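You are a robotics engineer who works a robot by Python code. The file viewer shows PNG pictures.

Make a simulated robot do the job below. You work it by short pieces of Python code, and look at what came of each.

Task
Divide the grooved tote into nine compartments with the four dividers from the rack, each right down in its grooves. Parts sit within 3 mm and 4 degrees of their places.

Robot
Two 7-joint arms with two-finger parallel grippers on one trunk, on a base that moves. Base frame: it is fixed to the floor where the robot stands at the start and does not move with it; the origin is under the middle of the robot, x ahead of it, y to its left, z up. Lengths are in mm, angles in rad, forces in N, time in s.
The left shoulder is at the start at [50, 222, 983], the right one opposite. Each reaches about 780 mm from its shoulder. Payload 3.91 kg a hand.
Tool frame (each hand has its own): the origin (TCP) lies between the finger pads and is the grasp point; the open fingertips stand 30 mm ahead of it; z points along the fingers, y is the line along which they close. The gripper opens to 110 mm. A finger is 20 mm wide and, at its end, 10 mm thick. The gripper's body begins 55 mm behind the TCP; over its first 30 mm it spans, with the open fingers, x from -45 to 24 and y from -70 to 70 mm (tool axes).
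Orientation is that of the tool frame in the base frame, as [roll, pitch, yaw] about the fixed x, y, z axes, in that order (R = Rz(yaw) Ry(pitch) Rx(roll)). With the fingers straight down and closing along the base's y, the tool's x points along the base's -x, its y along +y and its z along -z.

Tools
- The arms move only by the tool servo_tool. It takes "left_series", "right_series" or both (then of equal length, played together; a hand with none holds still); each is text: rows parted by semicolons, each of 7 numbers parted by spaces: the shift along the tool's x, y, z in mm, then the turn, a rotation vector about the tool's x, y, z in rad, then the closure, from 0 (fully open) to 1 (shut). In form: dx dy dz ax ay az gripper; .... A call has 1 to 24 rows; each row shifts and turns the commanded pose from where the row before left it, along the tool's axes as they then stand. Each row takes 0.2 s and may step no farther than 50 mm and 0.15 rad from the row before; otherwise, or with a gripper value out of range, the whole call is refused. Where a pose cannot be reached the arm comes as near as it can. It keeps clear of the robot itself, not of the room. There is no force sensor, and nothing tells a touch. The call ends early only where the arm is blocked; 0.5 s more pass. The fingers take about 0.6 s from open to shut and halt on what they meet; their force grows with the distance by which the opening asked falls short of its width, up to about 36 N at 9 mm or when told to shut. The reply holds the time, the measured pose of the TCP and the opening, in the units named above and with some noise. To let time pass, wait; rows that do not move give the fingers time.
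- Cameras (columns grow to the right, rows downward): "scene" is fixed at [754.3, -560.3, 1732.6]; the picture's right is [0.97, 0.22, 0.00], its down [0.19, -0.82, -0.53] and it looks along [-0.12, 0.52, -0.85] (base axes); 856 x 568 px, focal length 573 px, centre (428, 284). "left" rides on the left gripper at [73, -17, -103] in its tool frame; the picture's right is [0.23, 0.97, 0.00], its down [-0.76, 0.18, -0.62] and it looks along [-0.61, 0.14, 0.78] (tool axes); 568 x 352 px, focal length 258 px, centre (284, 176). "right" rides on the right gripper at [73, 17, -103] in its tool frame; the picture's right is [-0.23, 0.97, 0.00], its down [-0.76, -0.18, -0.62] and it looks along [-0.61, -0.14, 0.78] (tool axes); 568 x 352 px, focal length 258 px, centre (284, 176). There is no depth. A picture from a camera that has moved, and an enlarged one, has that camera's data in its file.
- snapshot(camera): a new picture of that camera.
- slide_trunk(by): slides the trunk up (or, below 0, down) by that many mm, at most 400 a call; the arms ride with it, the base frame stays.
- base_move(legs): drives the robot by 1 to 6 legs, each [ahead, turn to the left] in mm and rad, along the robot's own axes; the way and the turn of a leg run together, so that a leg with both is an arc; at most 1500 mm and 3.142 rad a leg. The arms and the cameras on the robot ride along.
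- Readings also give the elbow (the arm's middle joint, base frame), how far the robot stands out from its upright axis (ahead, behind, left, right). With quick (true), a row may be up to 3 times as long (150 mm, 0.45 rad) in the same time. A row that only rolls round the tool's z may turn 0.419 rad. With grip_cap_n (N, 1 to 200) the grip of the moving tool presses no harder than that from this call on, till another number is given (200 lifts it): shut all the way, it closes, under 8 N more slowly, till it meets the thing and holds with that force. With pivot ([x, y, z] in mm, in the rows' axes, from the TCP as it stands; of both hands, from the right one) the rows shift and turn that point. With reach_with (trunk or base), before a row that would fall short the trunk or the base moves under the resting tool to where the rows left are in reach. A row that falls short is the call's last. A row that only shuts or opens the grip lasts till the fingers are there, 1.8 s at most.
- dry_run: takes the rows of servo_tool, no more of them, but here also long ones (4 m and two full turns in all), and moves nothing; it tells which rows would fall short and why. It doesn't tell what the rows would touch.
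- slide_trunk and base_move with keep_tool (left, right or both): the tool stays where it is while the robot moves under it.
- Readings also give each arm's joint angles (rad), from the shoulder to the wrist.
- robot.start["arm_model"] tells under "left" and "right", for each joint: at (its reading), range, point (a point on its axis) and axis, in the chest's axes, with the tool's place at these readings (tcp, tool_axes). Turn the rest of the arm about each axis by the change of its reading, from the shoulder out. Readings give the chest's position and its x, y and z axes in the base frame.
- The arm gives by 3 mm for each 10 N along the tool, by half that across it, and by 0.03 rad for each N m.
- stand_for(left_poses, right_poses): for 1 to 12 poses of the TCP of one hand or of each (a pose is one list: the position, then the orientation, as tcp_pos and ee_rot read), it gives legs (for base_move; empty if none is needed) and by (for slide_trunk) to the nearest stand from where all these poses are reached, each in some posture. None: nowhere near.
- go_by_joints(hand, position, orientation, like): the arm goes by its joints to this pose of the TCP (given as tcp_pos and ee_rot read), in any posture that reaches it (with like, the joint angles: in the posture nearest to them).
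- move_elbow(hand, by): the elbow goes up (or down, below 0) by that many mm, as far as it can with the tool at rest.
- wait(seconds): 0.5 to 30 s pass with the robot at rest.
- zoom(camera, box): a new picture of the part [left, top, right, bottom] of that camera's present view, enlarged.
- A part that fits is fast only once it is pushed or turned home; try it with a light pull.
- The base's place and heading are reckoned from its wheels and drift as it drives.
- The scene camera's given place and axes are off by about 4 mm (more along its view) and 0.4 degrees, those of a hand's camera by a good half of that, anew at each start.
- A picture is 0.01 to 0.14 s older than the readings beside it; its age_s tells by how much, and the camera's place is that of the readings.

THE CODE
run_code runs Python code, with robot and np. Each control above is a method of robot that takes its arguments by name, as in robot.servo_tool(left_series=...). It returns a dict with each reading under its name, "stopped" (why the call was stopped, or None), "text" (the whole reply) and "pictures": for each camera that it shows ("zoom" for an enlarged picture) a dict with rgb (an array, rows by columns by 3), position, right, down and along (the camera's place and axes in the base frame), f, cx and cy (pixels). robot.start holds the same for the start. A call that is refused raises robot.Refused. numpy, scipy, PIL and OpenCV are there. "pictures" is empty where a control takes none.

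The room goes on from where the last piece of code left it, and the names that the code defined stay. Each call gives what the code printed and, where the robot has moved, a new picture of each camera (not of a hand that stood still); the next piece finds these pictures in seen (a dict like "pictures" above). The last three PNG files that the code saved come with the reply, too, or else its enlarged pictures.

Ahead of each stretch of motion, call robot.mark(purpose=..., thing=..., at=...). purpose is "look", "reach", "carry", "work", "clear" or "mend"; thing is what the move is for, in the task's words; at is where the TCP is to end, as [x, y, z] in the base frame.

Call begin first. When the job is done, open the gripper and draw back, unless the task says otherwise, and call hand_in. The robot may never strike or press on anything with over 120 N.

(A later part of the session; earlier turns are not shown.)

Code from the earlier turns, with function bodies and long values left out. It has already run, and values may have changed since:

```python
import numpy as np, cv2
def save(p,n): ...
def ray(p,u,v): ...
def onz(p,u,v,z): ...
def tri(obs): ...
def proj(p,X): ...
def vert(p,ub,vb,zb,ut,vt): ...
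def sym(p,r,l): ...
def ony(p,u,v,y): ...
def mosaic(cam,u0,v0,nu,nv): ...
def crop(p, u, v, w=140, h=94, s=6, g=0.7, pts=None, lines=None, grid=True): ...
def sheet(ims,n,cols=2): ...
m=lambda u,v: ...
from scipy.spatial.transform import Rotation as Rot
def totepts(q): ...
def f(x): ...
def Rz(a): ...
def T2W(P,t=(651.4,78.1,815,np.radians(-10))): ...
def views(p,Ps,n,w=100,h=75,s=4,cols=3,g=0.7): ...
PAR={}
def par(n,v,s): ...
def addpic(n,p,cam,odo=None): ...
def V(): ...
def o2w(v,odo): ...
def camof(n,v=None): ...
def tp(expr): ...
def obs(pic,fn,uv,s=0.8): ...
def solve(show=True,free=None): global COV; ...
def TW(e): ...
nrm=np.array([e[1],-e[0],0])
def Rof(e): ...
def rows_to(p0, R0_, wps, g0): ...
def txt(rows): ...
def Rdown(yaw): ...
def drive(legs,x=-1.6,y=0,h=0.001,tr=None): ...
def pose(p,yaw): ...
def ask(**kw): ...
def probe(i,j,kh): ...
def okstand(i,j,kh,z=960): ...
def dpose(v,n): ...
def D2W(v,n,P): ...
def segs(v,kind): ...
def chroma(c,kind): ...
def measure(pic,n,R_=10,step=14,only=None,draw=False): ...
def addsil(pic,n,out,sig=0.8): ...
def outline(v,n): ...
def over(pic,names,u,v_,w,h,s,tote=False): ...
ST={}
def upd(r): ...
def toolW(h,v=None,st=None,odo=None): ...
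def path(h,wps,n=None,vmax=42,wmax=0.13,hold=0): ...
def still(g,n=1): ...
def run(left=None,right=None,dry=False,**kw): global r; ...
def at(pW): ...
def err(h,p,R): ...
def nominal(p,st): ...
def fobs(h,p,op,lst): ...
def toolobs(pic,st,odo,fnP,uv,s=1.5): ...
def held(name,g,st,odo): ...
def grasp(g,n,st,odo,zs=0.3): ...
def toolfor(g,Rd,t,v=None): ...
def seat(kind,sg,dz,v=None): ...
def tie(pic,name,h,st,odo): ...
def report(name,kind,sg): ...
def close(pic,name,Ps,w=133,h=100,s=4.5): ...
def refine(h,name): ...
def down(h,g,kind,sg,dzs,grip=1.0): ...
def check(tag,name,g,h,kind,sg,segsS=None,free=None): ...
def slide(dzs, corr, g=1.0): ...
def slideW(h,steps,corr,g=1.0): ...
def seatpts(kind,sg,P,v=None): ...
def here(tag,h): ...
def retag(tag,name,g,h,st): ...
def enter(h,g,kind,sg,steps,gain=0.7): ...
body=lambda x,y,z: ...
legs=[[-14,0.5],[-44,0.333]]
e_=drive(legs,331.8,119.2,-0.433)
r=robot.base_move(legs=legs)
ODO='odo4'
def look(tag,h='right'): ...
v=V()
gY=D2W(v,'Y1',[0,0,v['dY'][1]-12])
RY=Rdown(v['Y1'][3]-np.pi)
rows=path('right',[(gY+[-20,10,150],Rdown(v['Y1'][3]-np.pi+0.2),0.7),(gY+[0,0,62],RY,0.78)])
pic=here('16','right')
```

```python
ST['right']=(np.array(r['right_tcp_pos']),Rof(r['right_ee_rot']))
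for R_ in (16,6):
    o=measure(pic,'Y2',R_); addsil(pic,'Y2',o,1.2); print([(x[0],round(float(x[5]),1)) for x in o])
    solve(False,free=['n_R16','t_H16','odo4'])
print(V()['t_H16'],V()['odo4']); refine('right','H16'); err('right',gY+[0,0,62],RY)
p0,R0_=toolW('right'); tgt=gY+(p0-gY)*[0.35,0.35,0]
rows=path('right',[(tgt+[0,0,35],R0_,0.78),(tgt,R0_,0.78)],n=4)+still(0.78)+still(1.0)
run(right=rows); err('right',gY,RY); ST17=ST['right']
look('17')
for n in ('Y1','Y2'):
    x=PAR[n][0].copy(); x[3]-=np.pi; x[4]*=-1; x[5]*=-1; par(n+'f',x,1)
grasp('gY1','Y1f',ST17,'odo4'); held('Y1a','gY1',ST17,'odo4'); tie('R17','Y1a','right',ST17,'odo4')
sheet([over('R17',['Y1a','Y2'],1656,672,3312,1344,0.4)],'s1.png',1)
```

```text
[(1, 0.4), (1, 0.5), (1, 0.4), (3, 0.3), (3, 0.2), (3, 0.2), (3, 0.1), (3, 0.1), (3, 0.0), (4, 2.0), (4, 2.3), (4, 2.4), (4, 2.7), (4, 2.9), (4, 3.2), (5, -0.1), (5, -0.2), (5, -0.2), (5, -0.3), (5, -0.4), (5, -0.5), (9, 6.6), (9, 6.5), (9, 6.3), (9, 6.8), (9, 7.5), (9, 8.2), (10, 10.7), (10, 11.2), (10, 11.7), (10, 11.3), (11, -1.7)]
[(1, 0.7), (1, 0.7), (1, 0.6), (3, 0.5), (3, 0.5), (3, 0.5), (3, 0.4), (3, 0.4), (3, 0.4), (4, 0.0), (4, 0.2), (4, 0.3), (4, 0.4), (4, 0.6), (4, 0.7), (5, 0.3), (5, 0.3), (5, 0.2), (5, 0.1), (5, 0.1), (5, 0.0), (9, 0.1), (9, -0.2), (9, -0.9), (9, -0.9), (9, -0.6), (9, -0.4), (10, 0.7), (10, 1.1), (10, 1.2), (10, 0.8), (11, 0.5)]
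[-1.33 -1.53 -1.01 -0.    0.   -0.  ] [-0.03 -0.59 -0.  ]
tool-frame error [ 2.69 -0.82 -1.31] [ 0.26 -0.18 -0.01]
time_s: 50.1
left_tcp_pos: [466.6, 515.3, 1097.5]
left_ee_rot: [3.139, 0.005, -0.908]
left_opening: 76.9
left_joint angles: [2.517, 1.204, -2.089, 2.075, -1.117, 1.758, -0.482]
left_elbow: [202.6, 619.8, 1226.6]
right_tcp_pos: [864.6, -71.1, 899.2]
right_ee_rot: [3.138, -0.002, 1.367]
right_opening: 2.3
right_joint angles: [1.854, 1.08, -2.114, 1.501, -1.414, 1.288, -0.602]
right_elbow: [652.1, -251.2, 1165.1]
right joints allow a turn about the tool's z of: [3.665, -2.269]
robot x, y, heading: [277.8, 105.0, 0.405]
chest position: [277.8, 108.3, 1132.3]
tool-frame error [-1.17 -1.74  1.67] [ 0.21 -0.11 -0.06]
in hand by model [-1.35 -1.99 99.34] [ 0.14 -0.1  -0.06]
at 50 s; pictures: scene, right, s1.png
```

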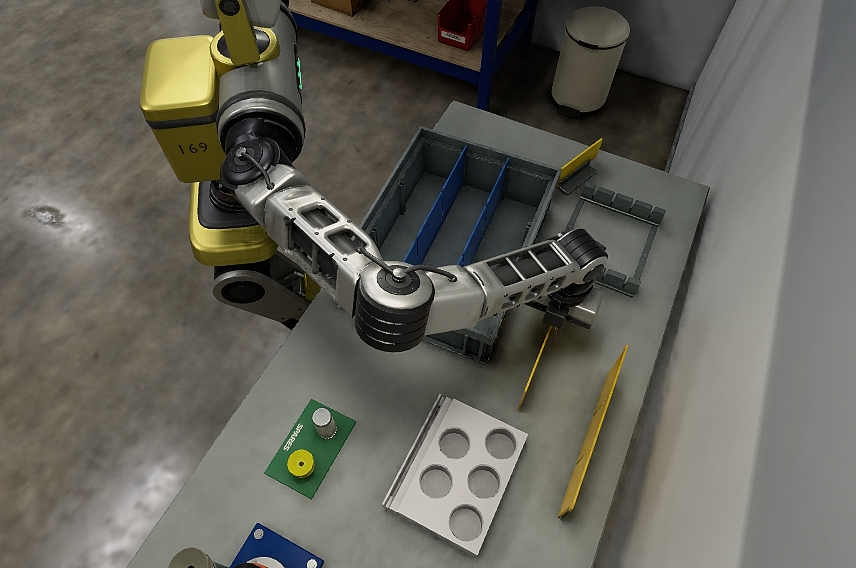

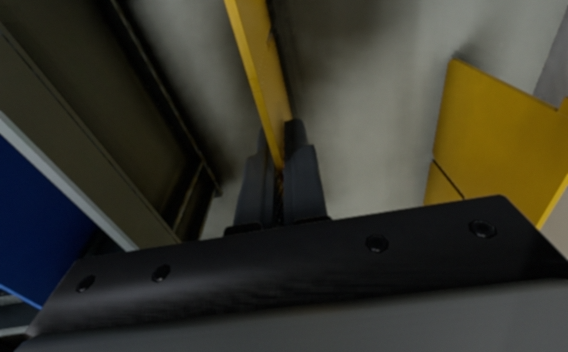

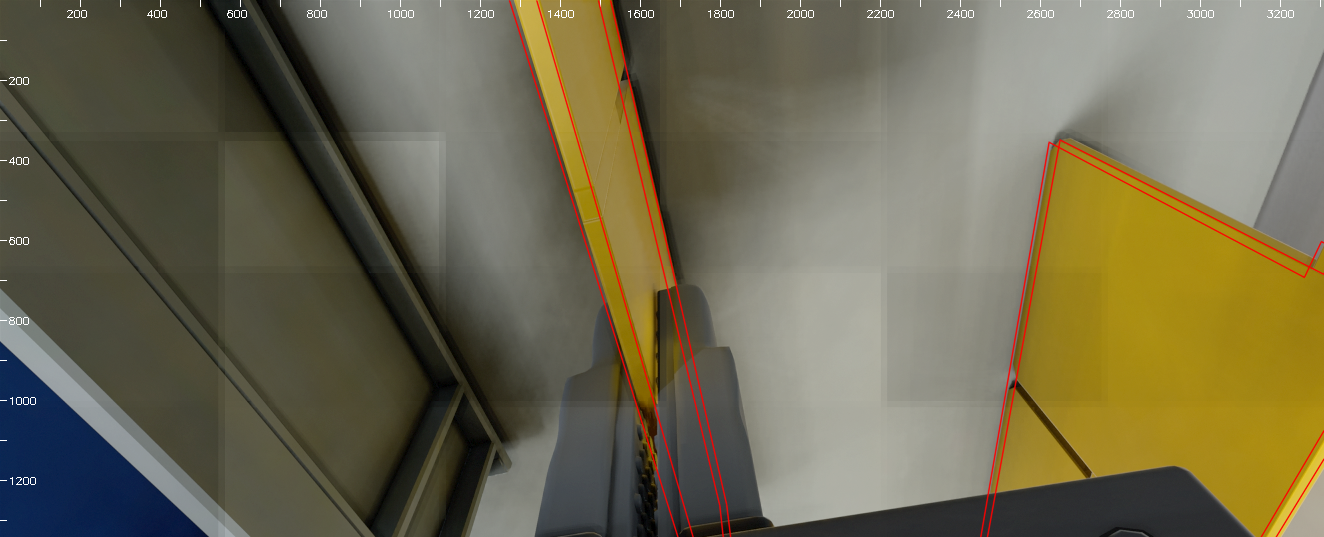

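```python
def loosen(name,pic,s=1.2):
    PAR['t_'+name][2][:3]=s; PAR['n_'+pic][2][:3]=s; PAR['t_'+name][2][3:]=.002; PAR['n_'+pic][2][3:]=.002
loosen('Y1a','R17')
for R_ in (20,6):
    addsil('R17','Y2',measure('R17','Y2',R_),1.2); solve(False,free=['n_R17','t_Y1a'])
print(V()['t_Y1a']); refine('right','Y1a'); grasp('gY1','Y1f',ST['right'],'odo4')
addsil('R17','Y1a',measure('R17','Y1a',20,only=[1,3]),1.5); solve(False,free=['gY1']); print(V()['gY1'])
pH,RH=toolfor('gY1',*seat('Y',1,117)); p0,R0_=toolW('right'); print(pH)
y0=PAR['Y1f'][0][3]
def mixR(Ra,Rb,f): return Ra@Rot.from_rotvec(f*Rot.from_matrix(Ra.T@Rb).as_rotvec()).as_matrix()
rows=path('right',[(p0+[0,0,60],R0_,1),(p0+[-2,2,130],R0_,1),(p0+[-25,25,153],mixR(R0_,RH,0.12),1),(pH+[8,-10,28],mixR(R0_,RH,0.96),1),(pH,RH,1)],vmax=38)
run(right=rows,dry=True)
robot.mark(purpose='carry',thing='first yellow divider',at=at(toolfor('gY1',*seat('Y',1,0))[0]))
run(right=rows); err('right',pH,RH)
look('18'); ST18=ST['right']; held('Y1b','gY1',ST18,ODO); tie('R18','Y1b','right',ST18,ODO); loosen('Y1b','R18')
sheet([over('S18',['Y1b'],1000,1000,1500,1500,0.6)],'s1.png',1)
sheet([over('R18',['Y1b','B1s','B2s'],1656,672,3312,1344,0.4)],'s2.png',1)
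```

```text
[-1.33 -0.29  0.83  0.    0.   -0.  ]
in hand by model [-0.02 -1.67 98.51] [ 0.13 -0.11  0.01]
[-0.02  0.   98.51  0.   -0.    0.  ]
[ 669.03  143.49 1021.41]
18 every row is in reach
time_s: 54.3
left_tcp_pos: [466.7, 515.3, 1097.6]
left_ee_rot: [3.139, 0.007, -0.908]
left_opening: 76.9
left_joint angles: [2.52, 1.203, -2.087, 2.072, -1.112, 1.763, -0.482]
left_elbow: [203.4, 614.3, 1224.7]
right_tcp_pos: [668.5, 147.3, 1023.7]
right_ee_rot: [-3.138, -0.003, 2.968]
right_opening: 2.3
right_joint angles: [2.014, 0.658, -1.792, 1.997, -1.225, 1.485, -1.281]
right_elbow: [683.1, -141.5, 1233.2]
right joints allow a turn about the tool's z of: [4.712, -1.745]
robot x, y, heading: [277.8, 105.0, 0.405]
chest position: [277.6, 109.6, 1130.8]
tool-frame error [-0.92 -2.37  2.3 ] [-0.21 -0.06 -0.25]
at 54 s; pictures: scene, right, s1.png, s2.png
```

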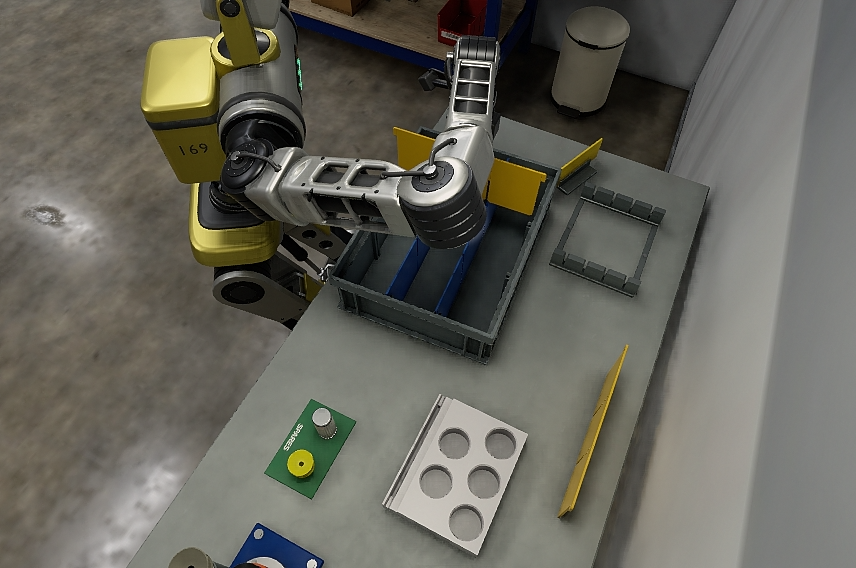

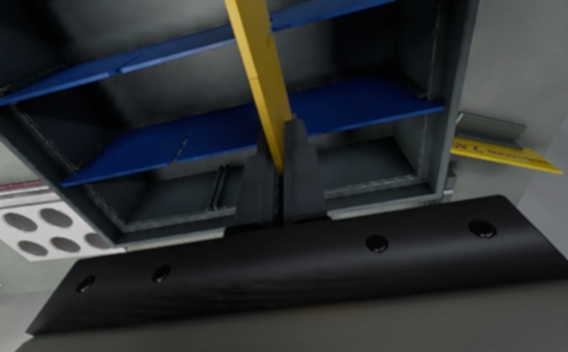

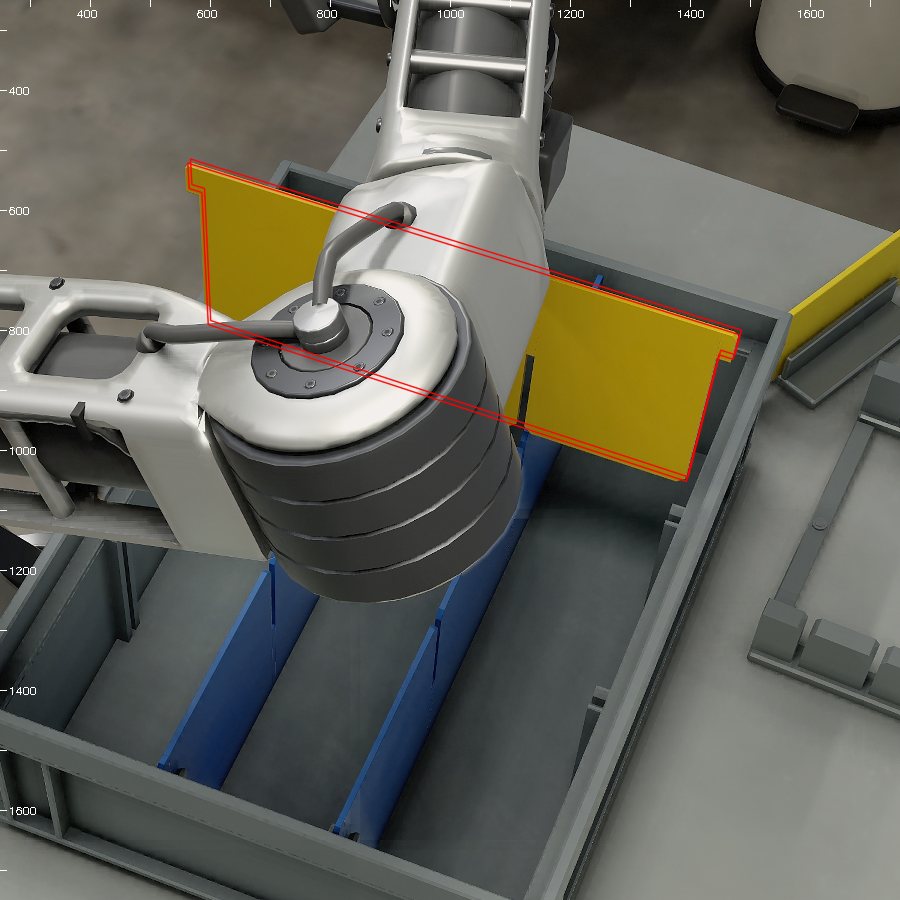

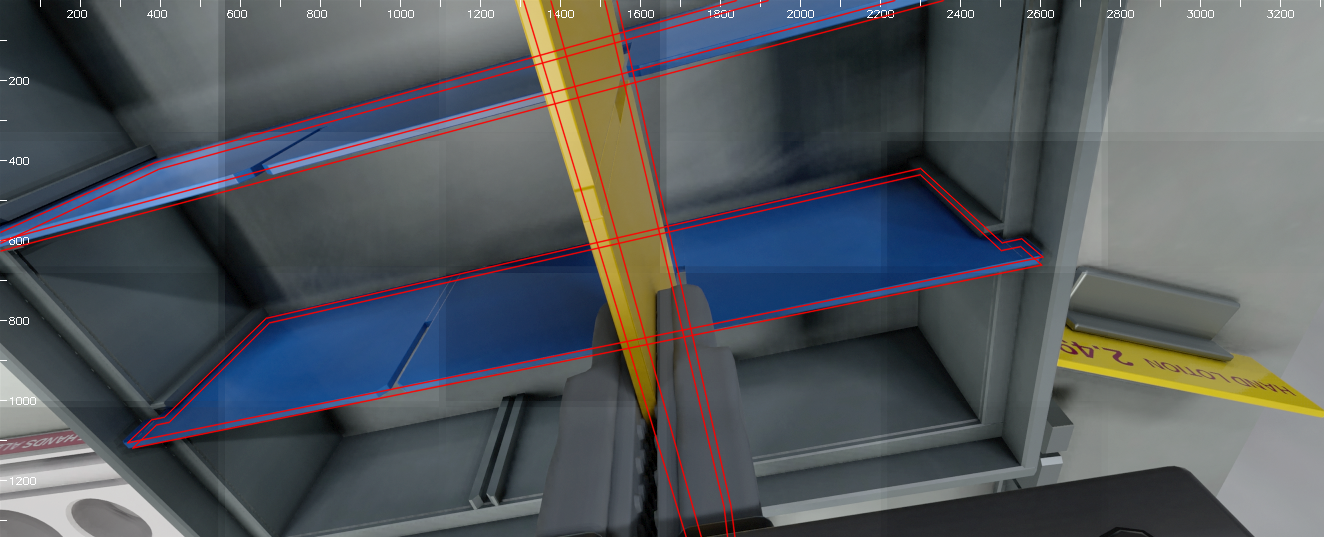

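```python
def fitY(tag,name,g,sg,others=('B1s','B2s'),show=True):
    fr=['t_'+name,g,'n_R'+tag]; solve(False,free=fr)
    for R_ in (14,5):
        addsil('S'+tag,name,measure('S'+tag,name,R_))
        for n in others: addsil('R'+tag,n,measure('R'+tag,n,R_+3,only=[0,2,4,7,10]),1.5)
        addsil('R'+tag,name,measure('R'+tag,name,R_*2,only=[1,3]),2.0)
        solve(False,free=fr)
    if show:
        print('S',[(x[0],round(float(x[5]),1)) for x in measure('S'+tag,name,5)][::2])
        for n in others: print(n,[(x[0],round(float(x[5]),1)) for x in measure('R'+tag,n,8,only=[0,2,4,7,10])][::2])
        print('R',[(x[0],round(float(x[5]),1)) for x in measure('R'+tag,name,20)])
    report(name,'Y',sg); print(V()[g][:3],np.degrees(V()[g][3:]),V()['t_'+name][:3])
fitY('18','Y1b','gY1',1)
views(camof('R18'),TW('[[fa,-gb,0],[fa,-gb,hc],[ra,rb,hr],[fa+wd,fb+wd,0],[fa+wd,-fb-wd,0]]'),'s1.png',w=133,h=100,s=3)
```

```text
S [(0, 0.0), (0, 0.0), (0, 0.2), (4, 0.1), (4, 0.1), (4, 0.1), (5, 0.1), (5, 0.0), (5, 0.0), (6, -0.3), (6, 0.0), (6, 0.1), (7, 0.4), (9, -0.0), (9, 0.1), (9, 0.0), (10, 0.2)]
B1s [(0, 0.2), (0, 0.6), (2, -0.4), (2, -1.2), (4, 0.3), (4, 1.4)]
B2s [(0, 1.1), (0, 0.8), (0, 1.1), (2, -0.3), (2, -0.5), (4, -0.8), (4, 0.2), (4, -0.3), (7, 4.2), (10, 0.8)]
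R [(0, -3.2), (2, -1.2), (2, -0.4), (2, -1.8), (3, 0.2), (3, 0.1), (3, -0.1), (3, 0.2), (3, -0.1)]
offsets (along, across, up) bottom-, bottom+, top-, top+
 [[ -1.9    1.06 118.89]
 [ -1.9    0.05 118.29]
 [ -1.65   1.47 118.89]
 [ -1.65   0.46 118.28]]
[-0.45 -0.04 98.22] [ 0.09 -0.07  0.02] [ 1.26 -1.57  1.  ]
at 54 s; pictures: s1.png
```

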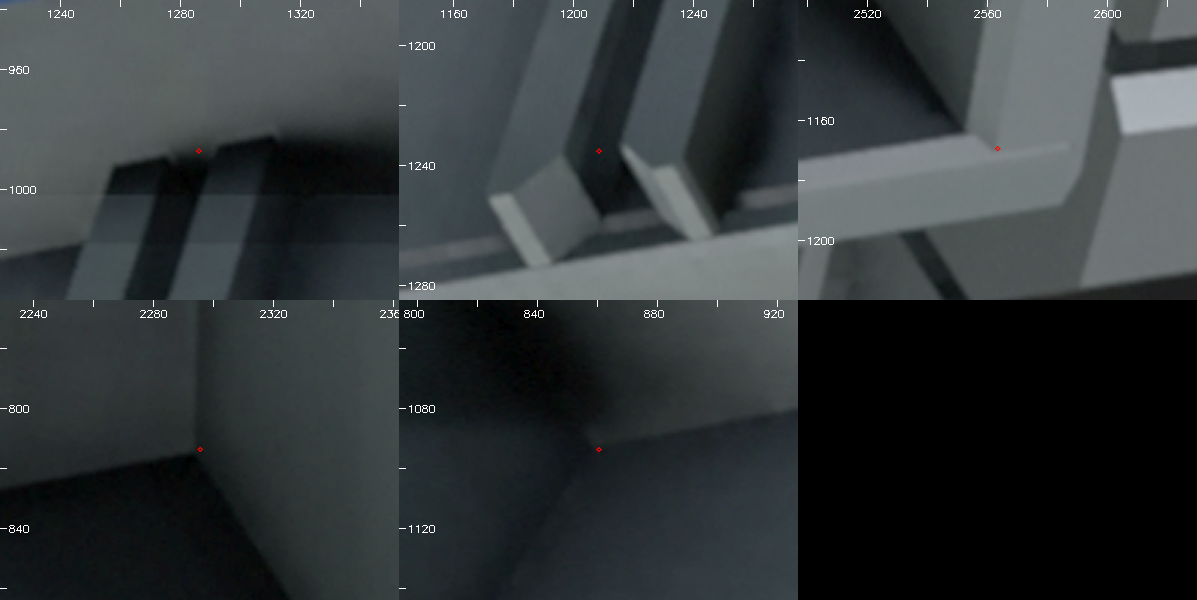

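```python
refine('right','Y1b')
run(right=enter('right','gY1','Y',1,[5,8,8,7,7,7.5],gain=0.65))
look('19'); ST19=ST['right']; held('Y1c','gY1',ST19,ODO); tie('R19','Y1c','right',ST19,ODO); loosen('Y1c','R19')
PAR['t_Y1c'][0][:]=PAR['t_Y1b'][0]
fitY('19','Y1c','gY1',1)
sheet(close('S19',None,TW('[[fa,gb,hc],[ga,gb,hc+20],[ra,-rb,hr]]'))+close('R19',None,TW('[[-ga,gb,110]]'),w=266,h=200,s=2.25),'s1.png')
```

```text
corr [-1.09 -0.59 -0.  ] [-0.14 -0.09 -0.14]
time_s: 55.9
left_tcp_pos: [466.7, 515.3, 1097.5]
left_ee_rot: [3.139, 0.005, -0.908]
left_opening: 76.9
left_joint angles: [2.52, 1.203, -2.087, 2.072, -1.112, 1.763, -0.482]
left_elbow: [202.9, 613.1, 1226.3]
right_tcp_pos: [671.0, 146.6, 978.6]
right_ee_rot: [-3.138, -0.003, 2.968]
right_opening: 2.3
right_joint angles: [1.944, 0.658, -1.862, 2.023, -1.323, 1.398, -1.265]
right_elbow: [690.7, -137.3, 1213.7]
right joints allow a turn about the tool's z of: [4.538, -1.745]
robot x, y, heading: [277.8, 105.0, 0.405]
chest position: [277.6, 109.6, 1130.9]
S [(0, 0.1), (0, 0.2), (0, 0.2), (4, 0.3), (4, 0.3), (4, 0.3), (5, 0.4), (5, 0.2), (5, 0.1), (6, 0.1), (6, -0.1), (8, 0.4), (9, -0.4), (9, 0.0), (9, 0.4), (11, 0.6)]
B1s [(0, 1.7), (2, 0.4), (2, -0.2), (2, 0.9), (4, 1.5)]
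B2s [(0, 1.2), (0, 0.7), (0, 1.0), (2, -0.4), (2, -0.7), (4, -0.9), (4, -0.5), (4, -0.8), (7, 2.5), (7, 2.1), (10, 1.9), (10, 1.6)]
R [(0, 1.3), (2, 2.1), (2, 2.1), (2, -0.1), (3, -0.4), (3, -0.6)]
offsets (along, across, up) bottom-, bottom+, top-, top+
 [[ 0.62  0.57 74.93]
 [ 0.62 -0.01 74.11]
 [ 0.96  1.04 74.93]
 [ 0.96  0.46 74.11]]
[-0.41 -0.07 98.29] [ 0.17 -0.05 -0.01] [ 1.23 -1.64 -0.1 ]
at 56 s; pictures: scene, right, s1.png
```

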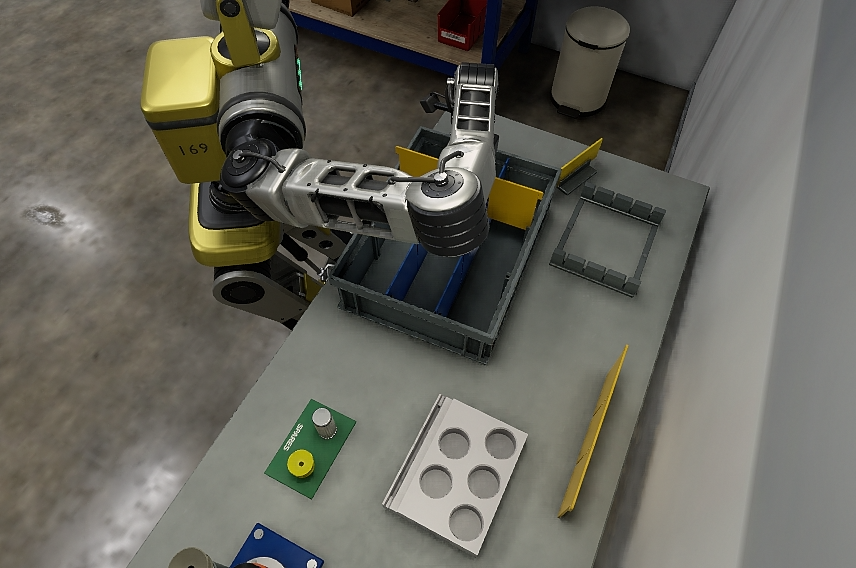

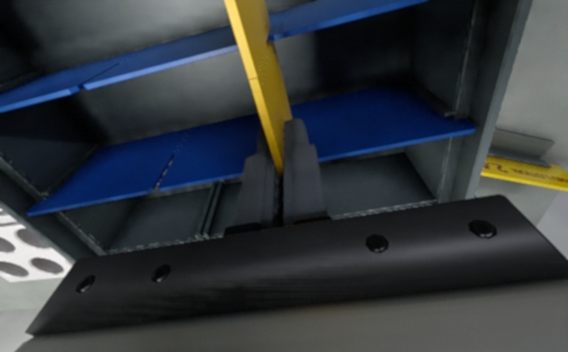

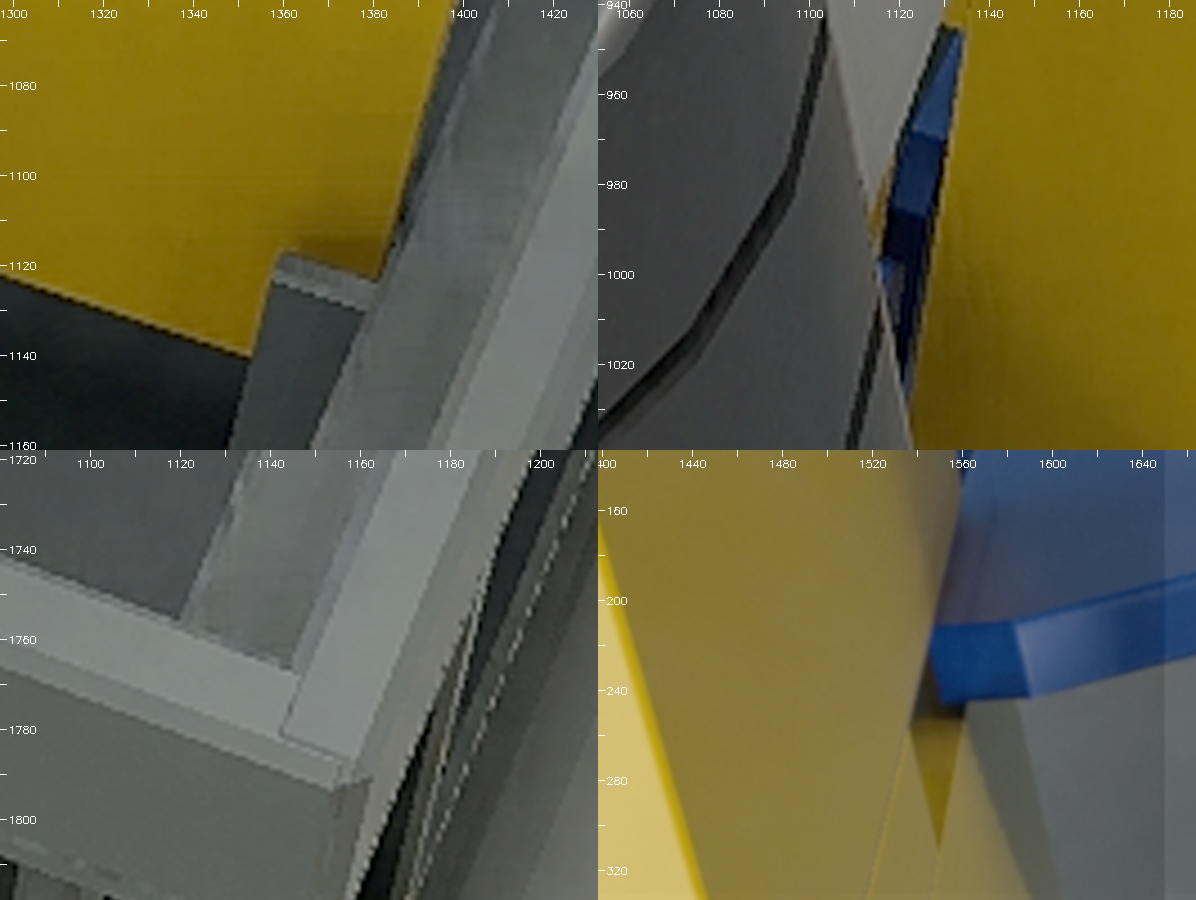

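```python
run(right=slideW('right',[8,10,10,14,16,11,7.7],[0.2,-0.4]))
look('20'); ST20=ST['right']; held('Y1d','gY1',ST20,ODO); tie('R20','Y1d','right',ST20,ODO); loosen('Y1d','R20')
PAR['t_Y1d'][0][:]=PAR['t_Y1c'][0]
solve(False,free=['t_Y1d','n_R20'])
v=V(); L,H=v['dY'][:2]; P=seatpts('Y',1,[[-L,0,H],[L,0,H]])
q=camof('S20'); a=[crop(q,*proj(q,X),w=133,h=100,s=4.5,pts=[proj(q,X)]) for X in P]
q=camof('R20'); a+=[crop(q,1656,672,w=3312,h=1344,s=0.18)]; q=camof('S20'); X=TW('[ra,-rb,hr]'); a+=[crop(q,*proj(q,X),w=133,h=100,s=4.5,pts=[proj(q,X)])]
sheet(a,'s1.png'); report('Y1d','Y',1)
```

```text
time_s: 57.6
left_tcp_pos: [466.4, 515.2, 1097.7]
left_ee_rot: [3.139, 0.005, -0.908]
left_opening: 76.9
left_joint angles: [2.519, 1.204, -2.087, 2.073, -1.114, 1.761, -0.482]
left_elbow: [202.9, 613.1, 1226.3]
right_tcp_pos: [670.1, 146.4, 904.5]
right_ee_rot: [-3.138, -0.001, 2.968]
right_opening: 2.3
right_joint angles: [1.803, 0.632, -1.965, 2.026, -1.506, 1.264, -1.22]
right_elbow: [697.6, -130.3, 1183.4]
right joints allow a turn about the tool's z of: [4.189, -1.745]
robot x, y, heading: [277.8, 105.0, 0.405]
chest position: [276.5, 109.9, 1131.4]
offsets (along, across, up) bottom-, bottom+, top-, top+
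 [[0.9  1.87 0.75]
 [0.9  0.88 0.38]
 [1.06 2.66 0.75]
 [1.06 1.67 0.37]]
at 58 s; pictures: scene, right, s1.png
```

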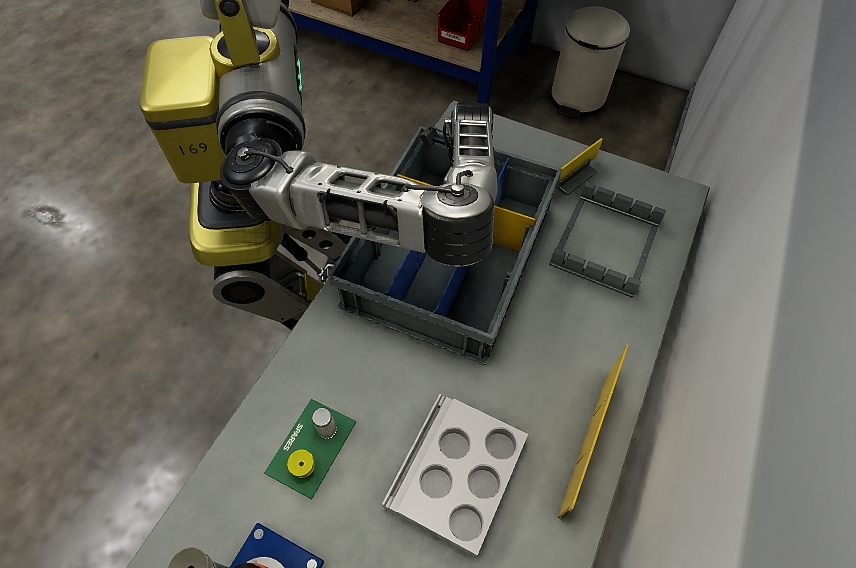

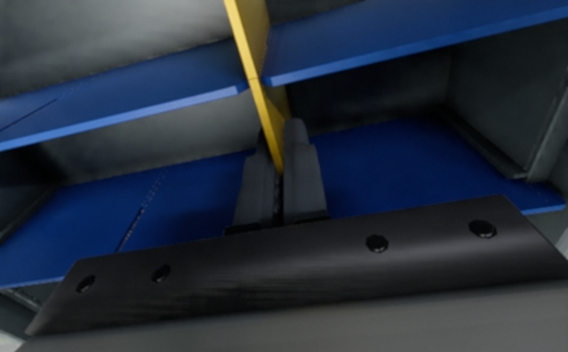

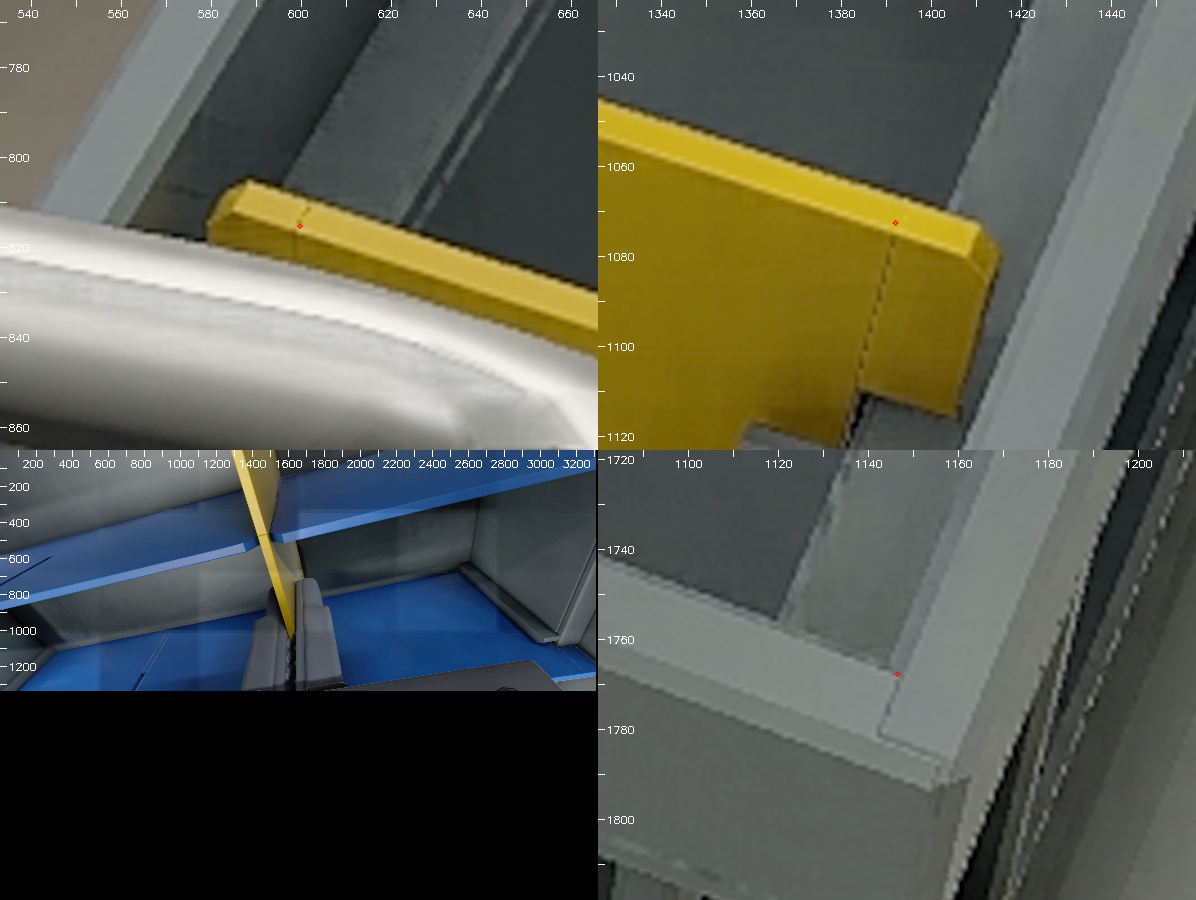

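```python
v=V(); gY=D2W(v,'Y2',[0,0,v['dY'][1]-12]); RY=Rdown(v['Y2'][3]-np.pi); p0,R0_=toolW('right')
robot.mark(purpose='clear',thing='first yellow divider',at=at(p0+[0,0,70]))
run(right=[np.r_[0,0,-1.5,0,0,0,0.78]])
robot.mark(purpose='reach',thing='second yellow divider',at=at(gY))
p0,R0_=toolW('right')
rows=path('right',[(p0+[0,0,50],R0_,0.78),(p0+[14,-20,95],mixR(R0_,RY,0.05),0.78),(gY+[-25,25,95],mixR(R0_,RY,0.96),0.78),(gY+[0,0,62],RY,0.78)])
run(right=rows,dry=True); run(right=rows); err('right',gY+[0,0,62],RY)
look('21'); pic=here('21','right'); loosen('H21',pic); solve(False,free=['n_R21','t_H21'])
for R_ in (30,8):
    o=measure(pic,'Y2',R_); addsil(pic,'Y2',[x for x in o if x[0] in (2,3)],1.2); print([(x[0],round(float(x[5]),1)) for x in o])
    solve(False,free=['n_R21','t_H21'])
print(V()['t_H21'])
sheet([over(pic,['Y2'],1656,672,3312,1344,0.4)],'s1.png',1)
```

```text
time_s: 58.2
left_tcp_pos: [466.6, 515.3, 1097.5]
left_ee_rot: [3.139, 0.005, -0.908]
left_opening: 76.9
left_joint angles: [2.519, 1.204, -2.087, 2.073, -1.114, 1.761, -0.482]
left_elbow: [202.9, 613.1, 1226.3]
right_tcp_pos: [669.8, 145.6, 903.5]
right_ee_rot: [-3.138, -0.001, 2.968]
right_opening: 24.2
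right_joint angles: [1.801, 0.632, -1.967, 2.028, -1.51, 1.262, -1.218]
right_elbow: [697.6, -130.3, 1183.4]
right joints allow a turn about the tool's z of: [4.189, -1.745]
robot x, y, heading: [277.8, 105.0, 0.405]
chest position: [276.8, 110.0, 1131.2]
17 every row is in reach
time_s: 62.2
left_tcp_pos: [466.6, 515.4, 1097.6]
left_ee_rot: [3.139, 0.005, -0.908]
left_opening: 76.9
left_joint angles: [2.519, 1.204, -2.089, 2.075, -1.115, 1.759, -0.482]
left_elbow: [202.9, 613.1, 1226.3]
right_tcp_pos: [953.7, -226.1, 958.9]
right_ee_rot: [-3.139, -0.008, 1.351]
right_opening: 24.2
right_joint angles: [1.787, 0.993, -1.995, 0.688, -1.3, 1.508, -1.286]
right_elbow: [663.4, -225.0, 1161.2]
right joints allow a turn about the tool's z of: [4.363, -1.745]
robot x, y, heading: [277.8, 105.0, 0.405]
chest position: [277.4, 109.9, 1131.6]
tool-frame error [-2.02  0.38 -0.69] [-0.15 -0.46  0.4 ]
[(0, -6.4), (0, -6.7), (0, -6.9), (1, 15.0), (1, 21.0), (1, 24.2), (2, -7.7), (2, -8.3), (2, -8.7), (2, -9.2), (2, -9.4), (2, -9.7), (4, -10.8)]
[(0, 0.2), (0, 0.2), (0, 0.2), (2, 0.2), (2, -0.1), (2, -0.1), (2, -0.2), (2, -0.2), (2, 0.1), (4, 0.4)]
[-0.64 -0.29 -0.21 -0.    0.   -0.  ]
at 62 s; pictures: scene, right, s1.png
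```

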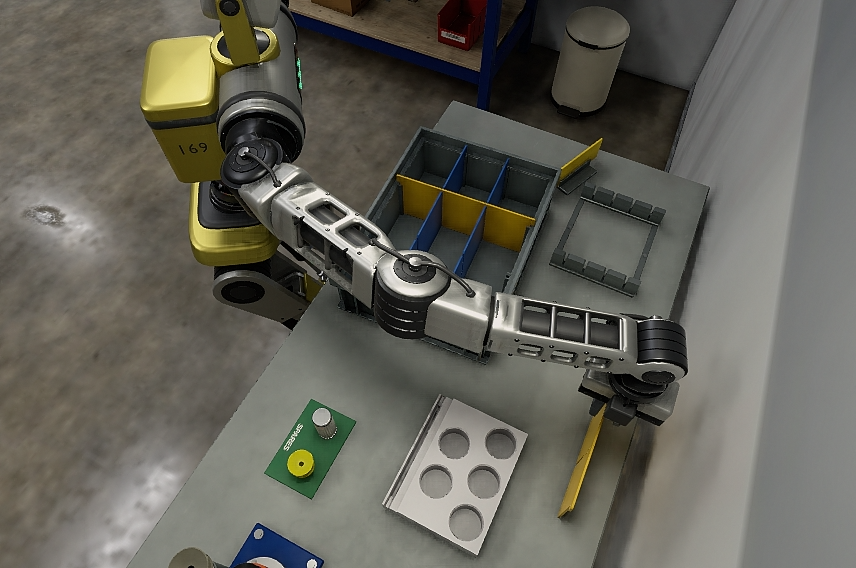

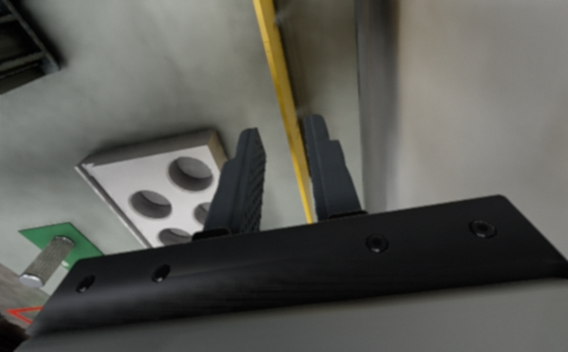

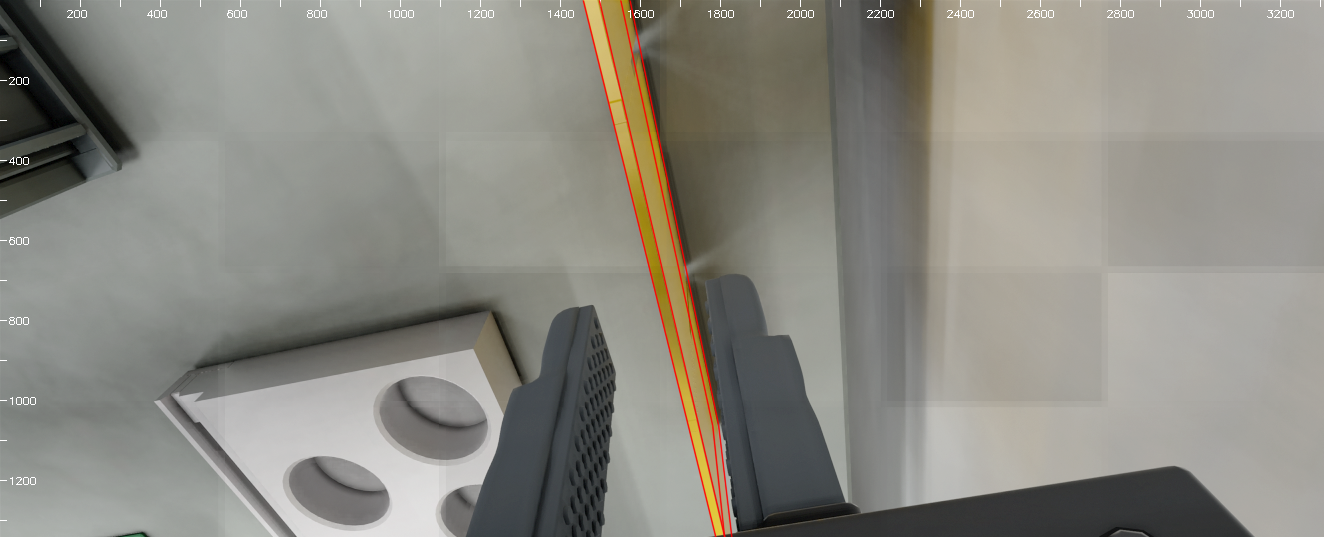

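```python
refine('right','H21'); err('right',gY+[0,0,62],RY)
p0,R0_=toolW('right'); tgt=gY+(p0-gY)*[0.4,0.4,0]; R1=mixR(R0_,RY,0.6)
rows=path('right',[(tgt+[0,0,35],R1,0.78),(tgt,R1,0.78)],n=4)
run(right=rows,dry=True)
run(right=rows+still(0.78)+still(1.0)); err('right',gY,RY); ST22=ST['right']
look('22')
grasp('gY2','Y2f',ST22,'odo4'); PAR['gY2'][2][[0,2]]=1.5
print([(x[0],round(float(x[5]),1)) for x in measure('S22','Y2',8)][::2])
save(r['pictures']['right'] if 'right' in r['pictures'] else robot.snapshot(camera='right')['pictures']['right'],'s1.png')
```

```text
tool-frame error [-1.38  0.66 -0.47] [-0.12 -0.55  0.44]
4 every row is in reach
time_s: 63.9
left_tcp_pos: [466.7, 515.3, 1097.6]
left_ee_rot: [3.139, 0.005, -0.908]
left_opening: 76.9
left_joint angles: [2.519, 1.204, -2.089, 2.075, -1.115, 1.759, -0.482]
left_elbow: [202.8, 613.6, 1223.9]
right_tcp_pos: [955.2, -228.3, 898.5]
right_ee_rot: [-3.137, 0.003, 1.342]
right_opening: 2.5
right_joint angles: [1.634, 0.974, -1.977, 0.653, -1.267, 1.391, -1.297]
right_elbow: [671.6, -220.5, 1134.6]
right joints allow a turn about the tool's z of: [4.363, -1.571]
robot x, y, heading: [277.8, 105.0, 0.405]
chest position: [277.4, 109.9, 1131.6]
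tool-frame error [-0.22 -1.56  0.94] [-0.26  0.17 -0.12]
in hand by model [ 0.08 -1.   98.61] [-0.33  0.17 -0.12]
[(0, 1.4), (0, 1.6), (1, 0.6), (1, 0.3), (3, -0.3), (3, -0.4)]
at 64 s; pictures: scene, right, s1.png
```

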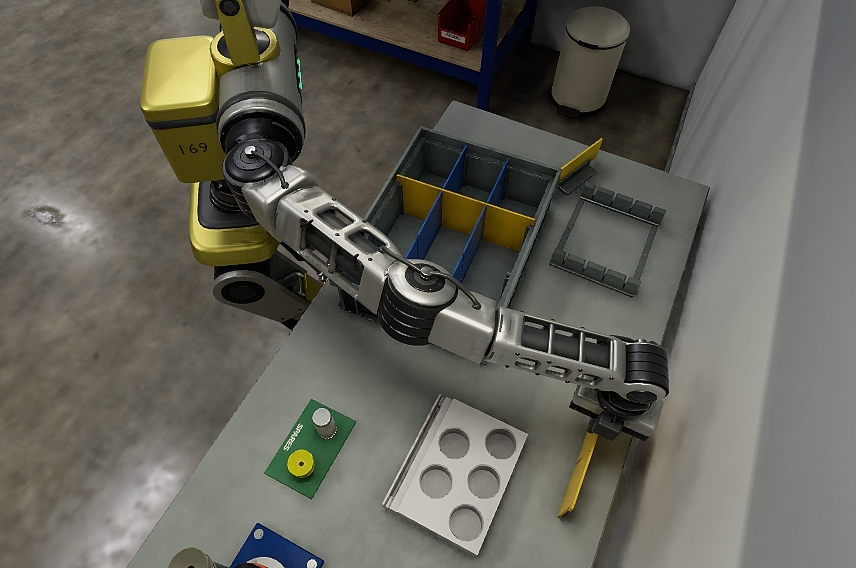

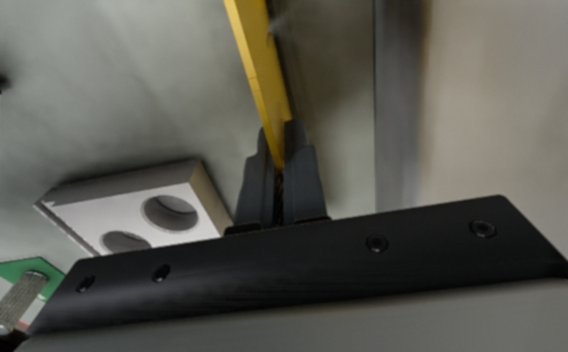

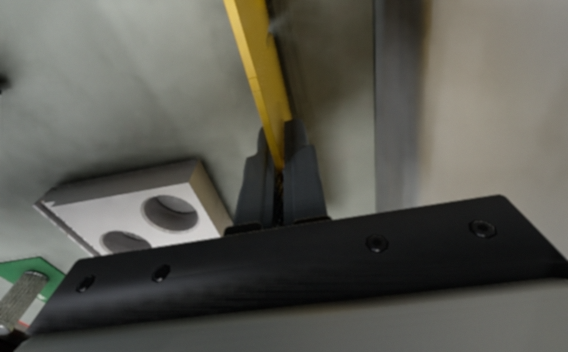

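```python
pH,RH=toolfor('gY2',*seat('Y',-1,116)); p0,R0_=toolW('right'); print(pH)
rows=path('right',[(p0+[-2,1,40],R0_,1),(p0+[-28,20,110],R0_,1),(p0+[-85,65,150],mixR(R0_,RH,0.14),1),(pH+[10,-8,28],mixR(R0_,RH,0.96),1),(pH,RH,1)],vmax=38)
run(right=rows,dry=True)
robot.mark(purpose='carry',thing='second yellow divider',at=at(toolfor('gY2',*seat('Y',-1,0))[0]))
run(right=rows); err('right',pH,RH)
look('23'); ST23=ST['right']; held('Y2b','gY2',ST23,ODO); tie('R23','Y2b','right',ST23,ODO); loosen('Y2b','R23')
PAR['t_Y2b'][0][:]=PAR['t_Y1b'][0]
fitY('23','Y2b','gY2',-1)
sheet([over('S23',['Y2b'],900,1100,1500,1500,0.6)],'s1.png',1)
views(camof('R23'),TW('[[fa,gb,0],[fa,gb,hc],[ra,-rb,hr],[fa+wd,fb+wd,0],[fa+wd,-fb-wd,0],[ga,-fb,hc]]'),'s2.png',w=133,h=100,s=3)
```

```text
[ 647.7    22.85 1020.51]
19 every row is in reach
time_s: 68.2
left_tcp_pos: [466.5, 515.2, 1098.0]
left_ee_rot: [3.139, 0.005, -0.908]
left_opening: 76.9
left_joint angles: [2.522, 1.201, -2.086, 2.068, -1.11, 1.766, -0.482]
left_elbow: [204.9, 615.0, 1223.5]
right_tcp_pos: [646.5, 24.0, 1019.1]
right_ee_rot: [3.139, 0.004, 2.977]
right_opening: 2.5
right_joint angles: [2.183, 1.115, -1.915, 2.334, -1.239, 1.548, -1.405]
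right_elbow: [625.8, -266.4, 1206.5]
right joints allow a turn about the tool's z of: [4.538, -1.571]
robot x, y, heading: [277.8, 105.0, 0.405]
chest position: [277.6, 109.3, 1129.0]
tool-frame error [-1.45  0.35 -1.4 ] [0.15 0.06 0.26]
S [(0, 0.2), (0, 0.3), (3, 0.2), (4, -0.0), (5, 0.1), (5, 0.0), (5, 0.1), (6, -0.0), (6, 0.1), (6, 0.2), (8, 0.1), (9, 0.2)]
B1s [(0, -0.7), (0, 1.1), (0, 0.1), (2, 0.1), (2, -0.4), (7, -1.0)]
B2s [(0, 0.8), (0, 1.3), (2, -0.5), (2, -0.1), (2, 0.2), (4, -0.2), (4, 0.2), (7, 1.3)]
R [(0, -1.8), (2, 0.3), (2, 0.8), (2, 0.8), (3, 0.6), (3, 0.2), (3, 0.0), (3, 0.2), (3, -0.1)]
offsets (along, across, up) bottom-, bottom+, top-, top+
 [[ -3.24  -1.69 114.05]
 [ -3.25  -0.43 113.46]
 [ -3.    -1.71 114.05]
 [ -3.    -0.45 113.46]]
[ 1.04 -0.09 97.85] [ 0.14  0.24 -0.03] [ 0.73 -0.87  1.58]
at 68 s; pictures: scene, right, s1.png, s2.png
```

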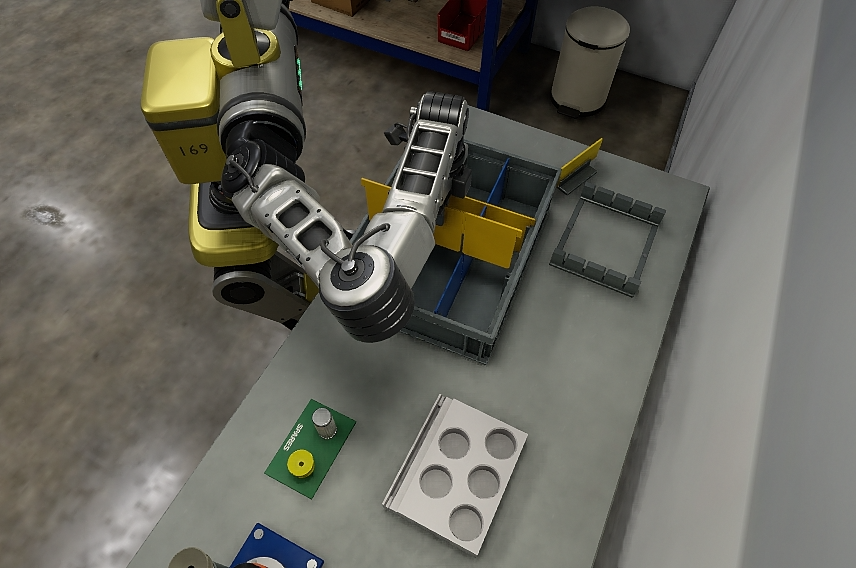

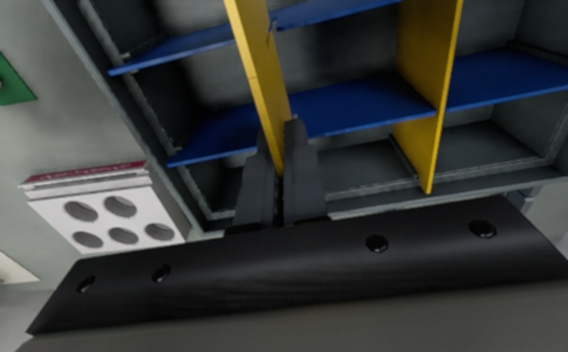

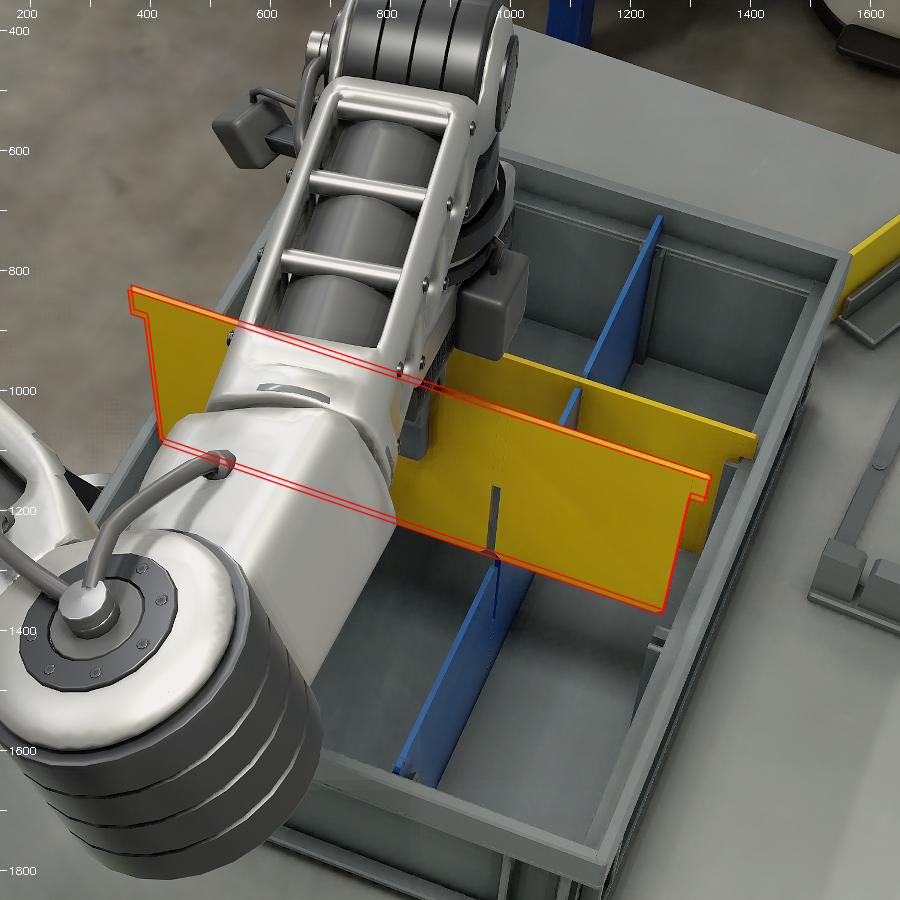

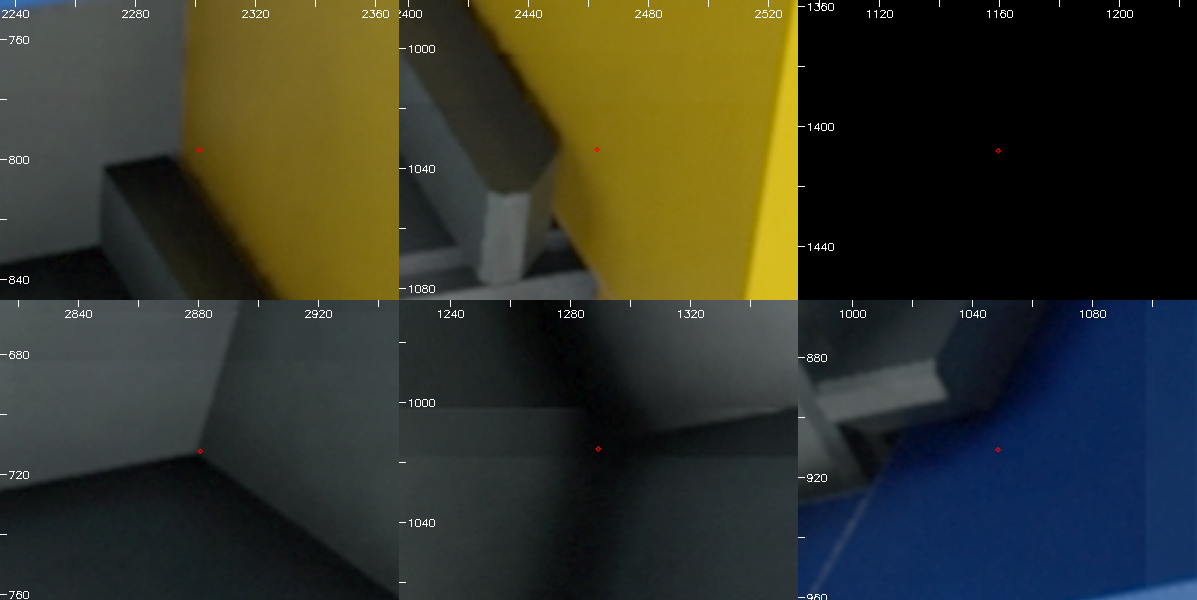

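```python
refine('right','Y2b')
run(right=enter('right','gY2','Y',-1,[2,5,8,7,7,7],gain=0.68))
look('24'); ST24=ST['right']; held('Y2c','gY2',ST24,ODO); tie('R24','Y2c','right',ST24,ODO); loosen('Y2c','R24')
PAR['t_Y2c'][0][:]=PAR['t_Y2b'][0]
fitY('24','Y2c','gY2',-1)
sheet(close('S24',None,TW('[[fa,-gb,hc],[ga,-gb,hc+20],[ra,-rb,hr]]'))+close('R24',None,TW('[[-ga,-gb,110]]'),w=266,h=200,s=2.25),'s1.png')
```

```text
corr [-2.06  0.72  0.01] [ 0.01 -0.09  0.18]
time_s: 69.6
left_tcp_pos: [466.7, 515.3, 1097.5]
left_ee_rot: [3.139, 0.005, -0.908]
left_opening: 76.9
left_joint angles: [2.522, 1.201, -2.086, 2.07, -1.11, 1.765, -0.482]
left_elbow: [204.9, 615.0, 1223.5]
right_tcp_pos: [649.2, 23.8, 982.0]
right_ee_rot: [3.14, 0.008, 2.97]
right_opening: 2.5
right_joint angles: [2.091, 1.122, -1.96, 2.358, -1.363, 1.477, -1.384]
right_elbow: [631.1, -267.5, 1193.8]
right joints allow a turn about the tool's z of: [4.363, -1.571]
robot x, y, heading: [277.8, 105.0, 0.405]
chest position: [277.7, 109.5, 1129.1]
S [(0, -0.0), (0, 0.1), (3, 0.2), (3, 0.1), (4, 0.3), (5, -0.1), (5, -0.1), (5, -0.1), (6, -0.2), (6, 0.2), (6, 0.2), (8, 0.3), (9, -0.3), (9, -0.1), (9, -0.5), (11, 0.7)]
B1s [(0, -0.7), (0, 0.3), (0, -0.6), (2, -0.8), (2, 0.2), (7, -0.7), (7, -0.9)]
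B2s [(0, 1.0), (0, 0.6), (2, -0.1), (2, -0.3), (2, -0.1), (4, -0.1), (4, -0.4), (7, 1.3)]
R [(0, -6.8), (2, -2.4), (2, -1.4), (2, -1.1), (3, 0.3), (3, 0.2)]
offsets (along, across, up) bottom-, bottom+, top-, top+
 [[-0.16 -0.15 77.54]
 [-0.16  0.08 76.99]
 [ 0.06 -0.32 77.54]
 [ 0.06 -0.08 76.99]]
[ 1.11 -0.07 97.86] [ 0.11  0.42 -0.14] [ 0.6  -0.21  0.96]
at 70 s; pictures: scene, right, s1.png
```

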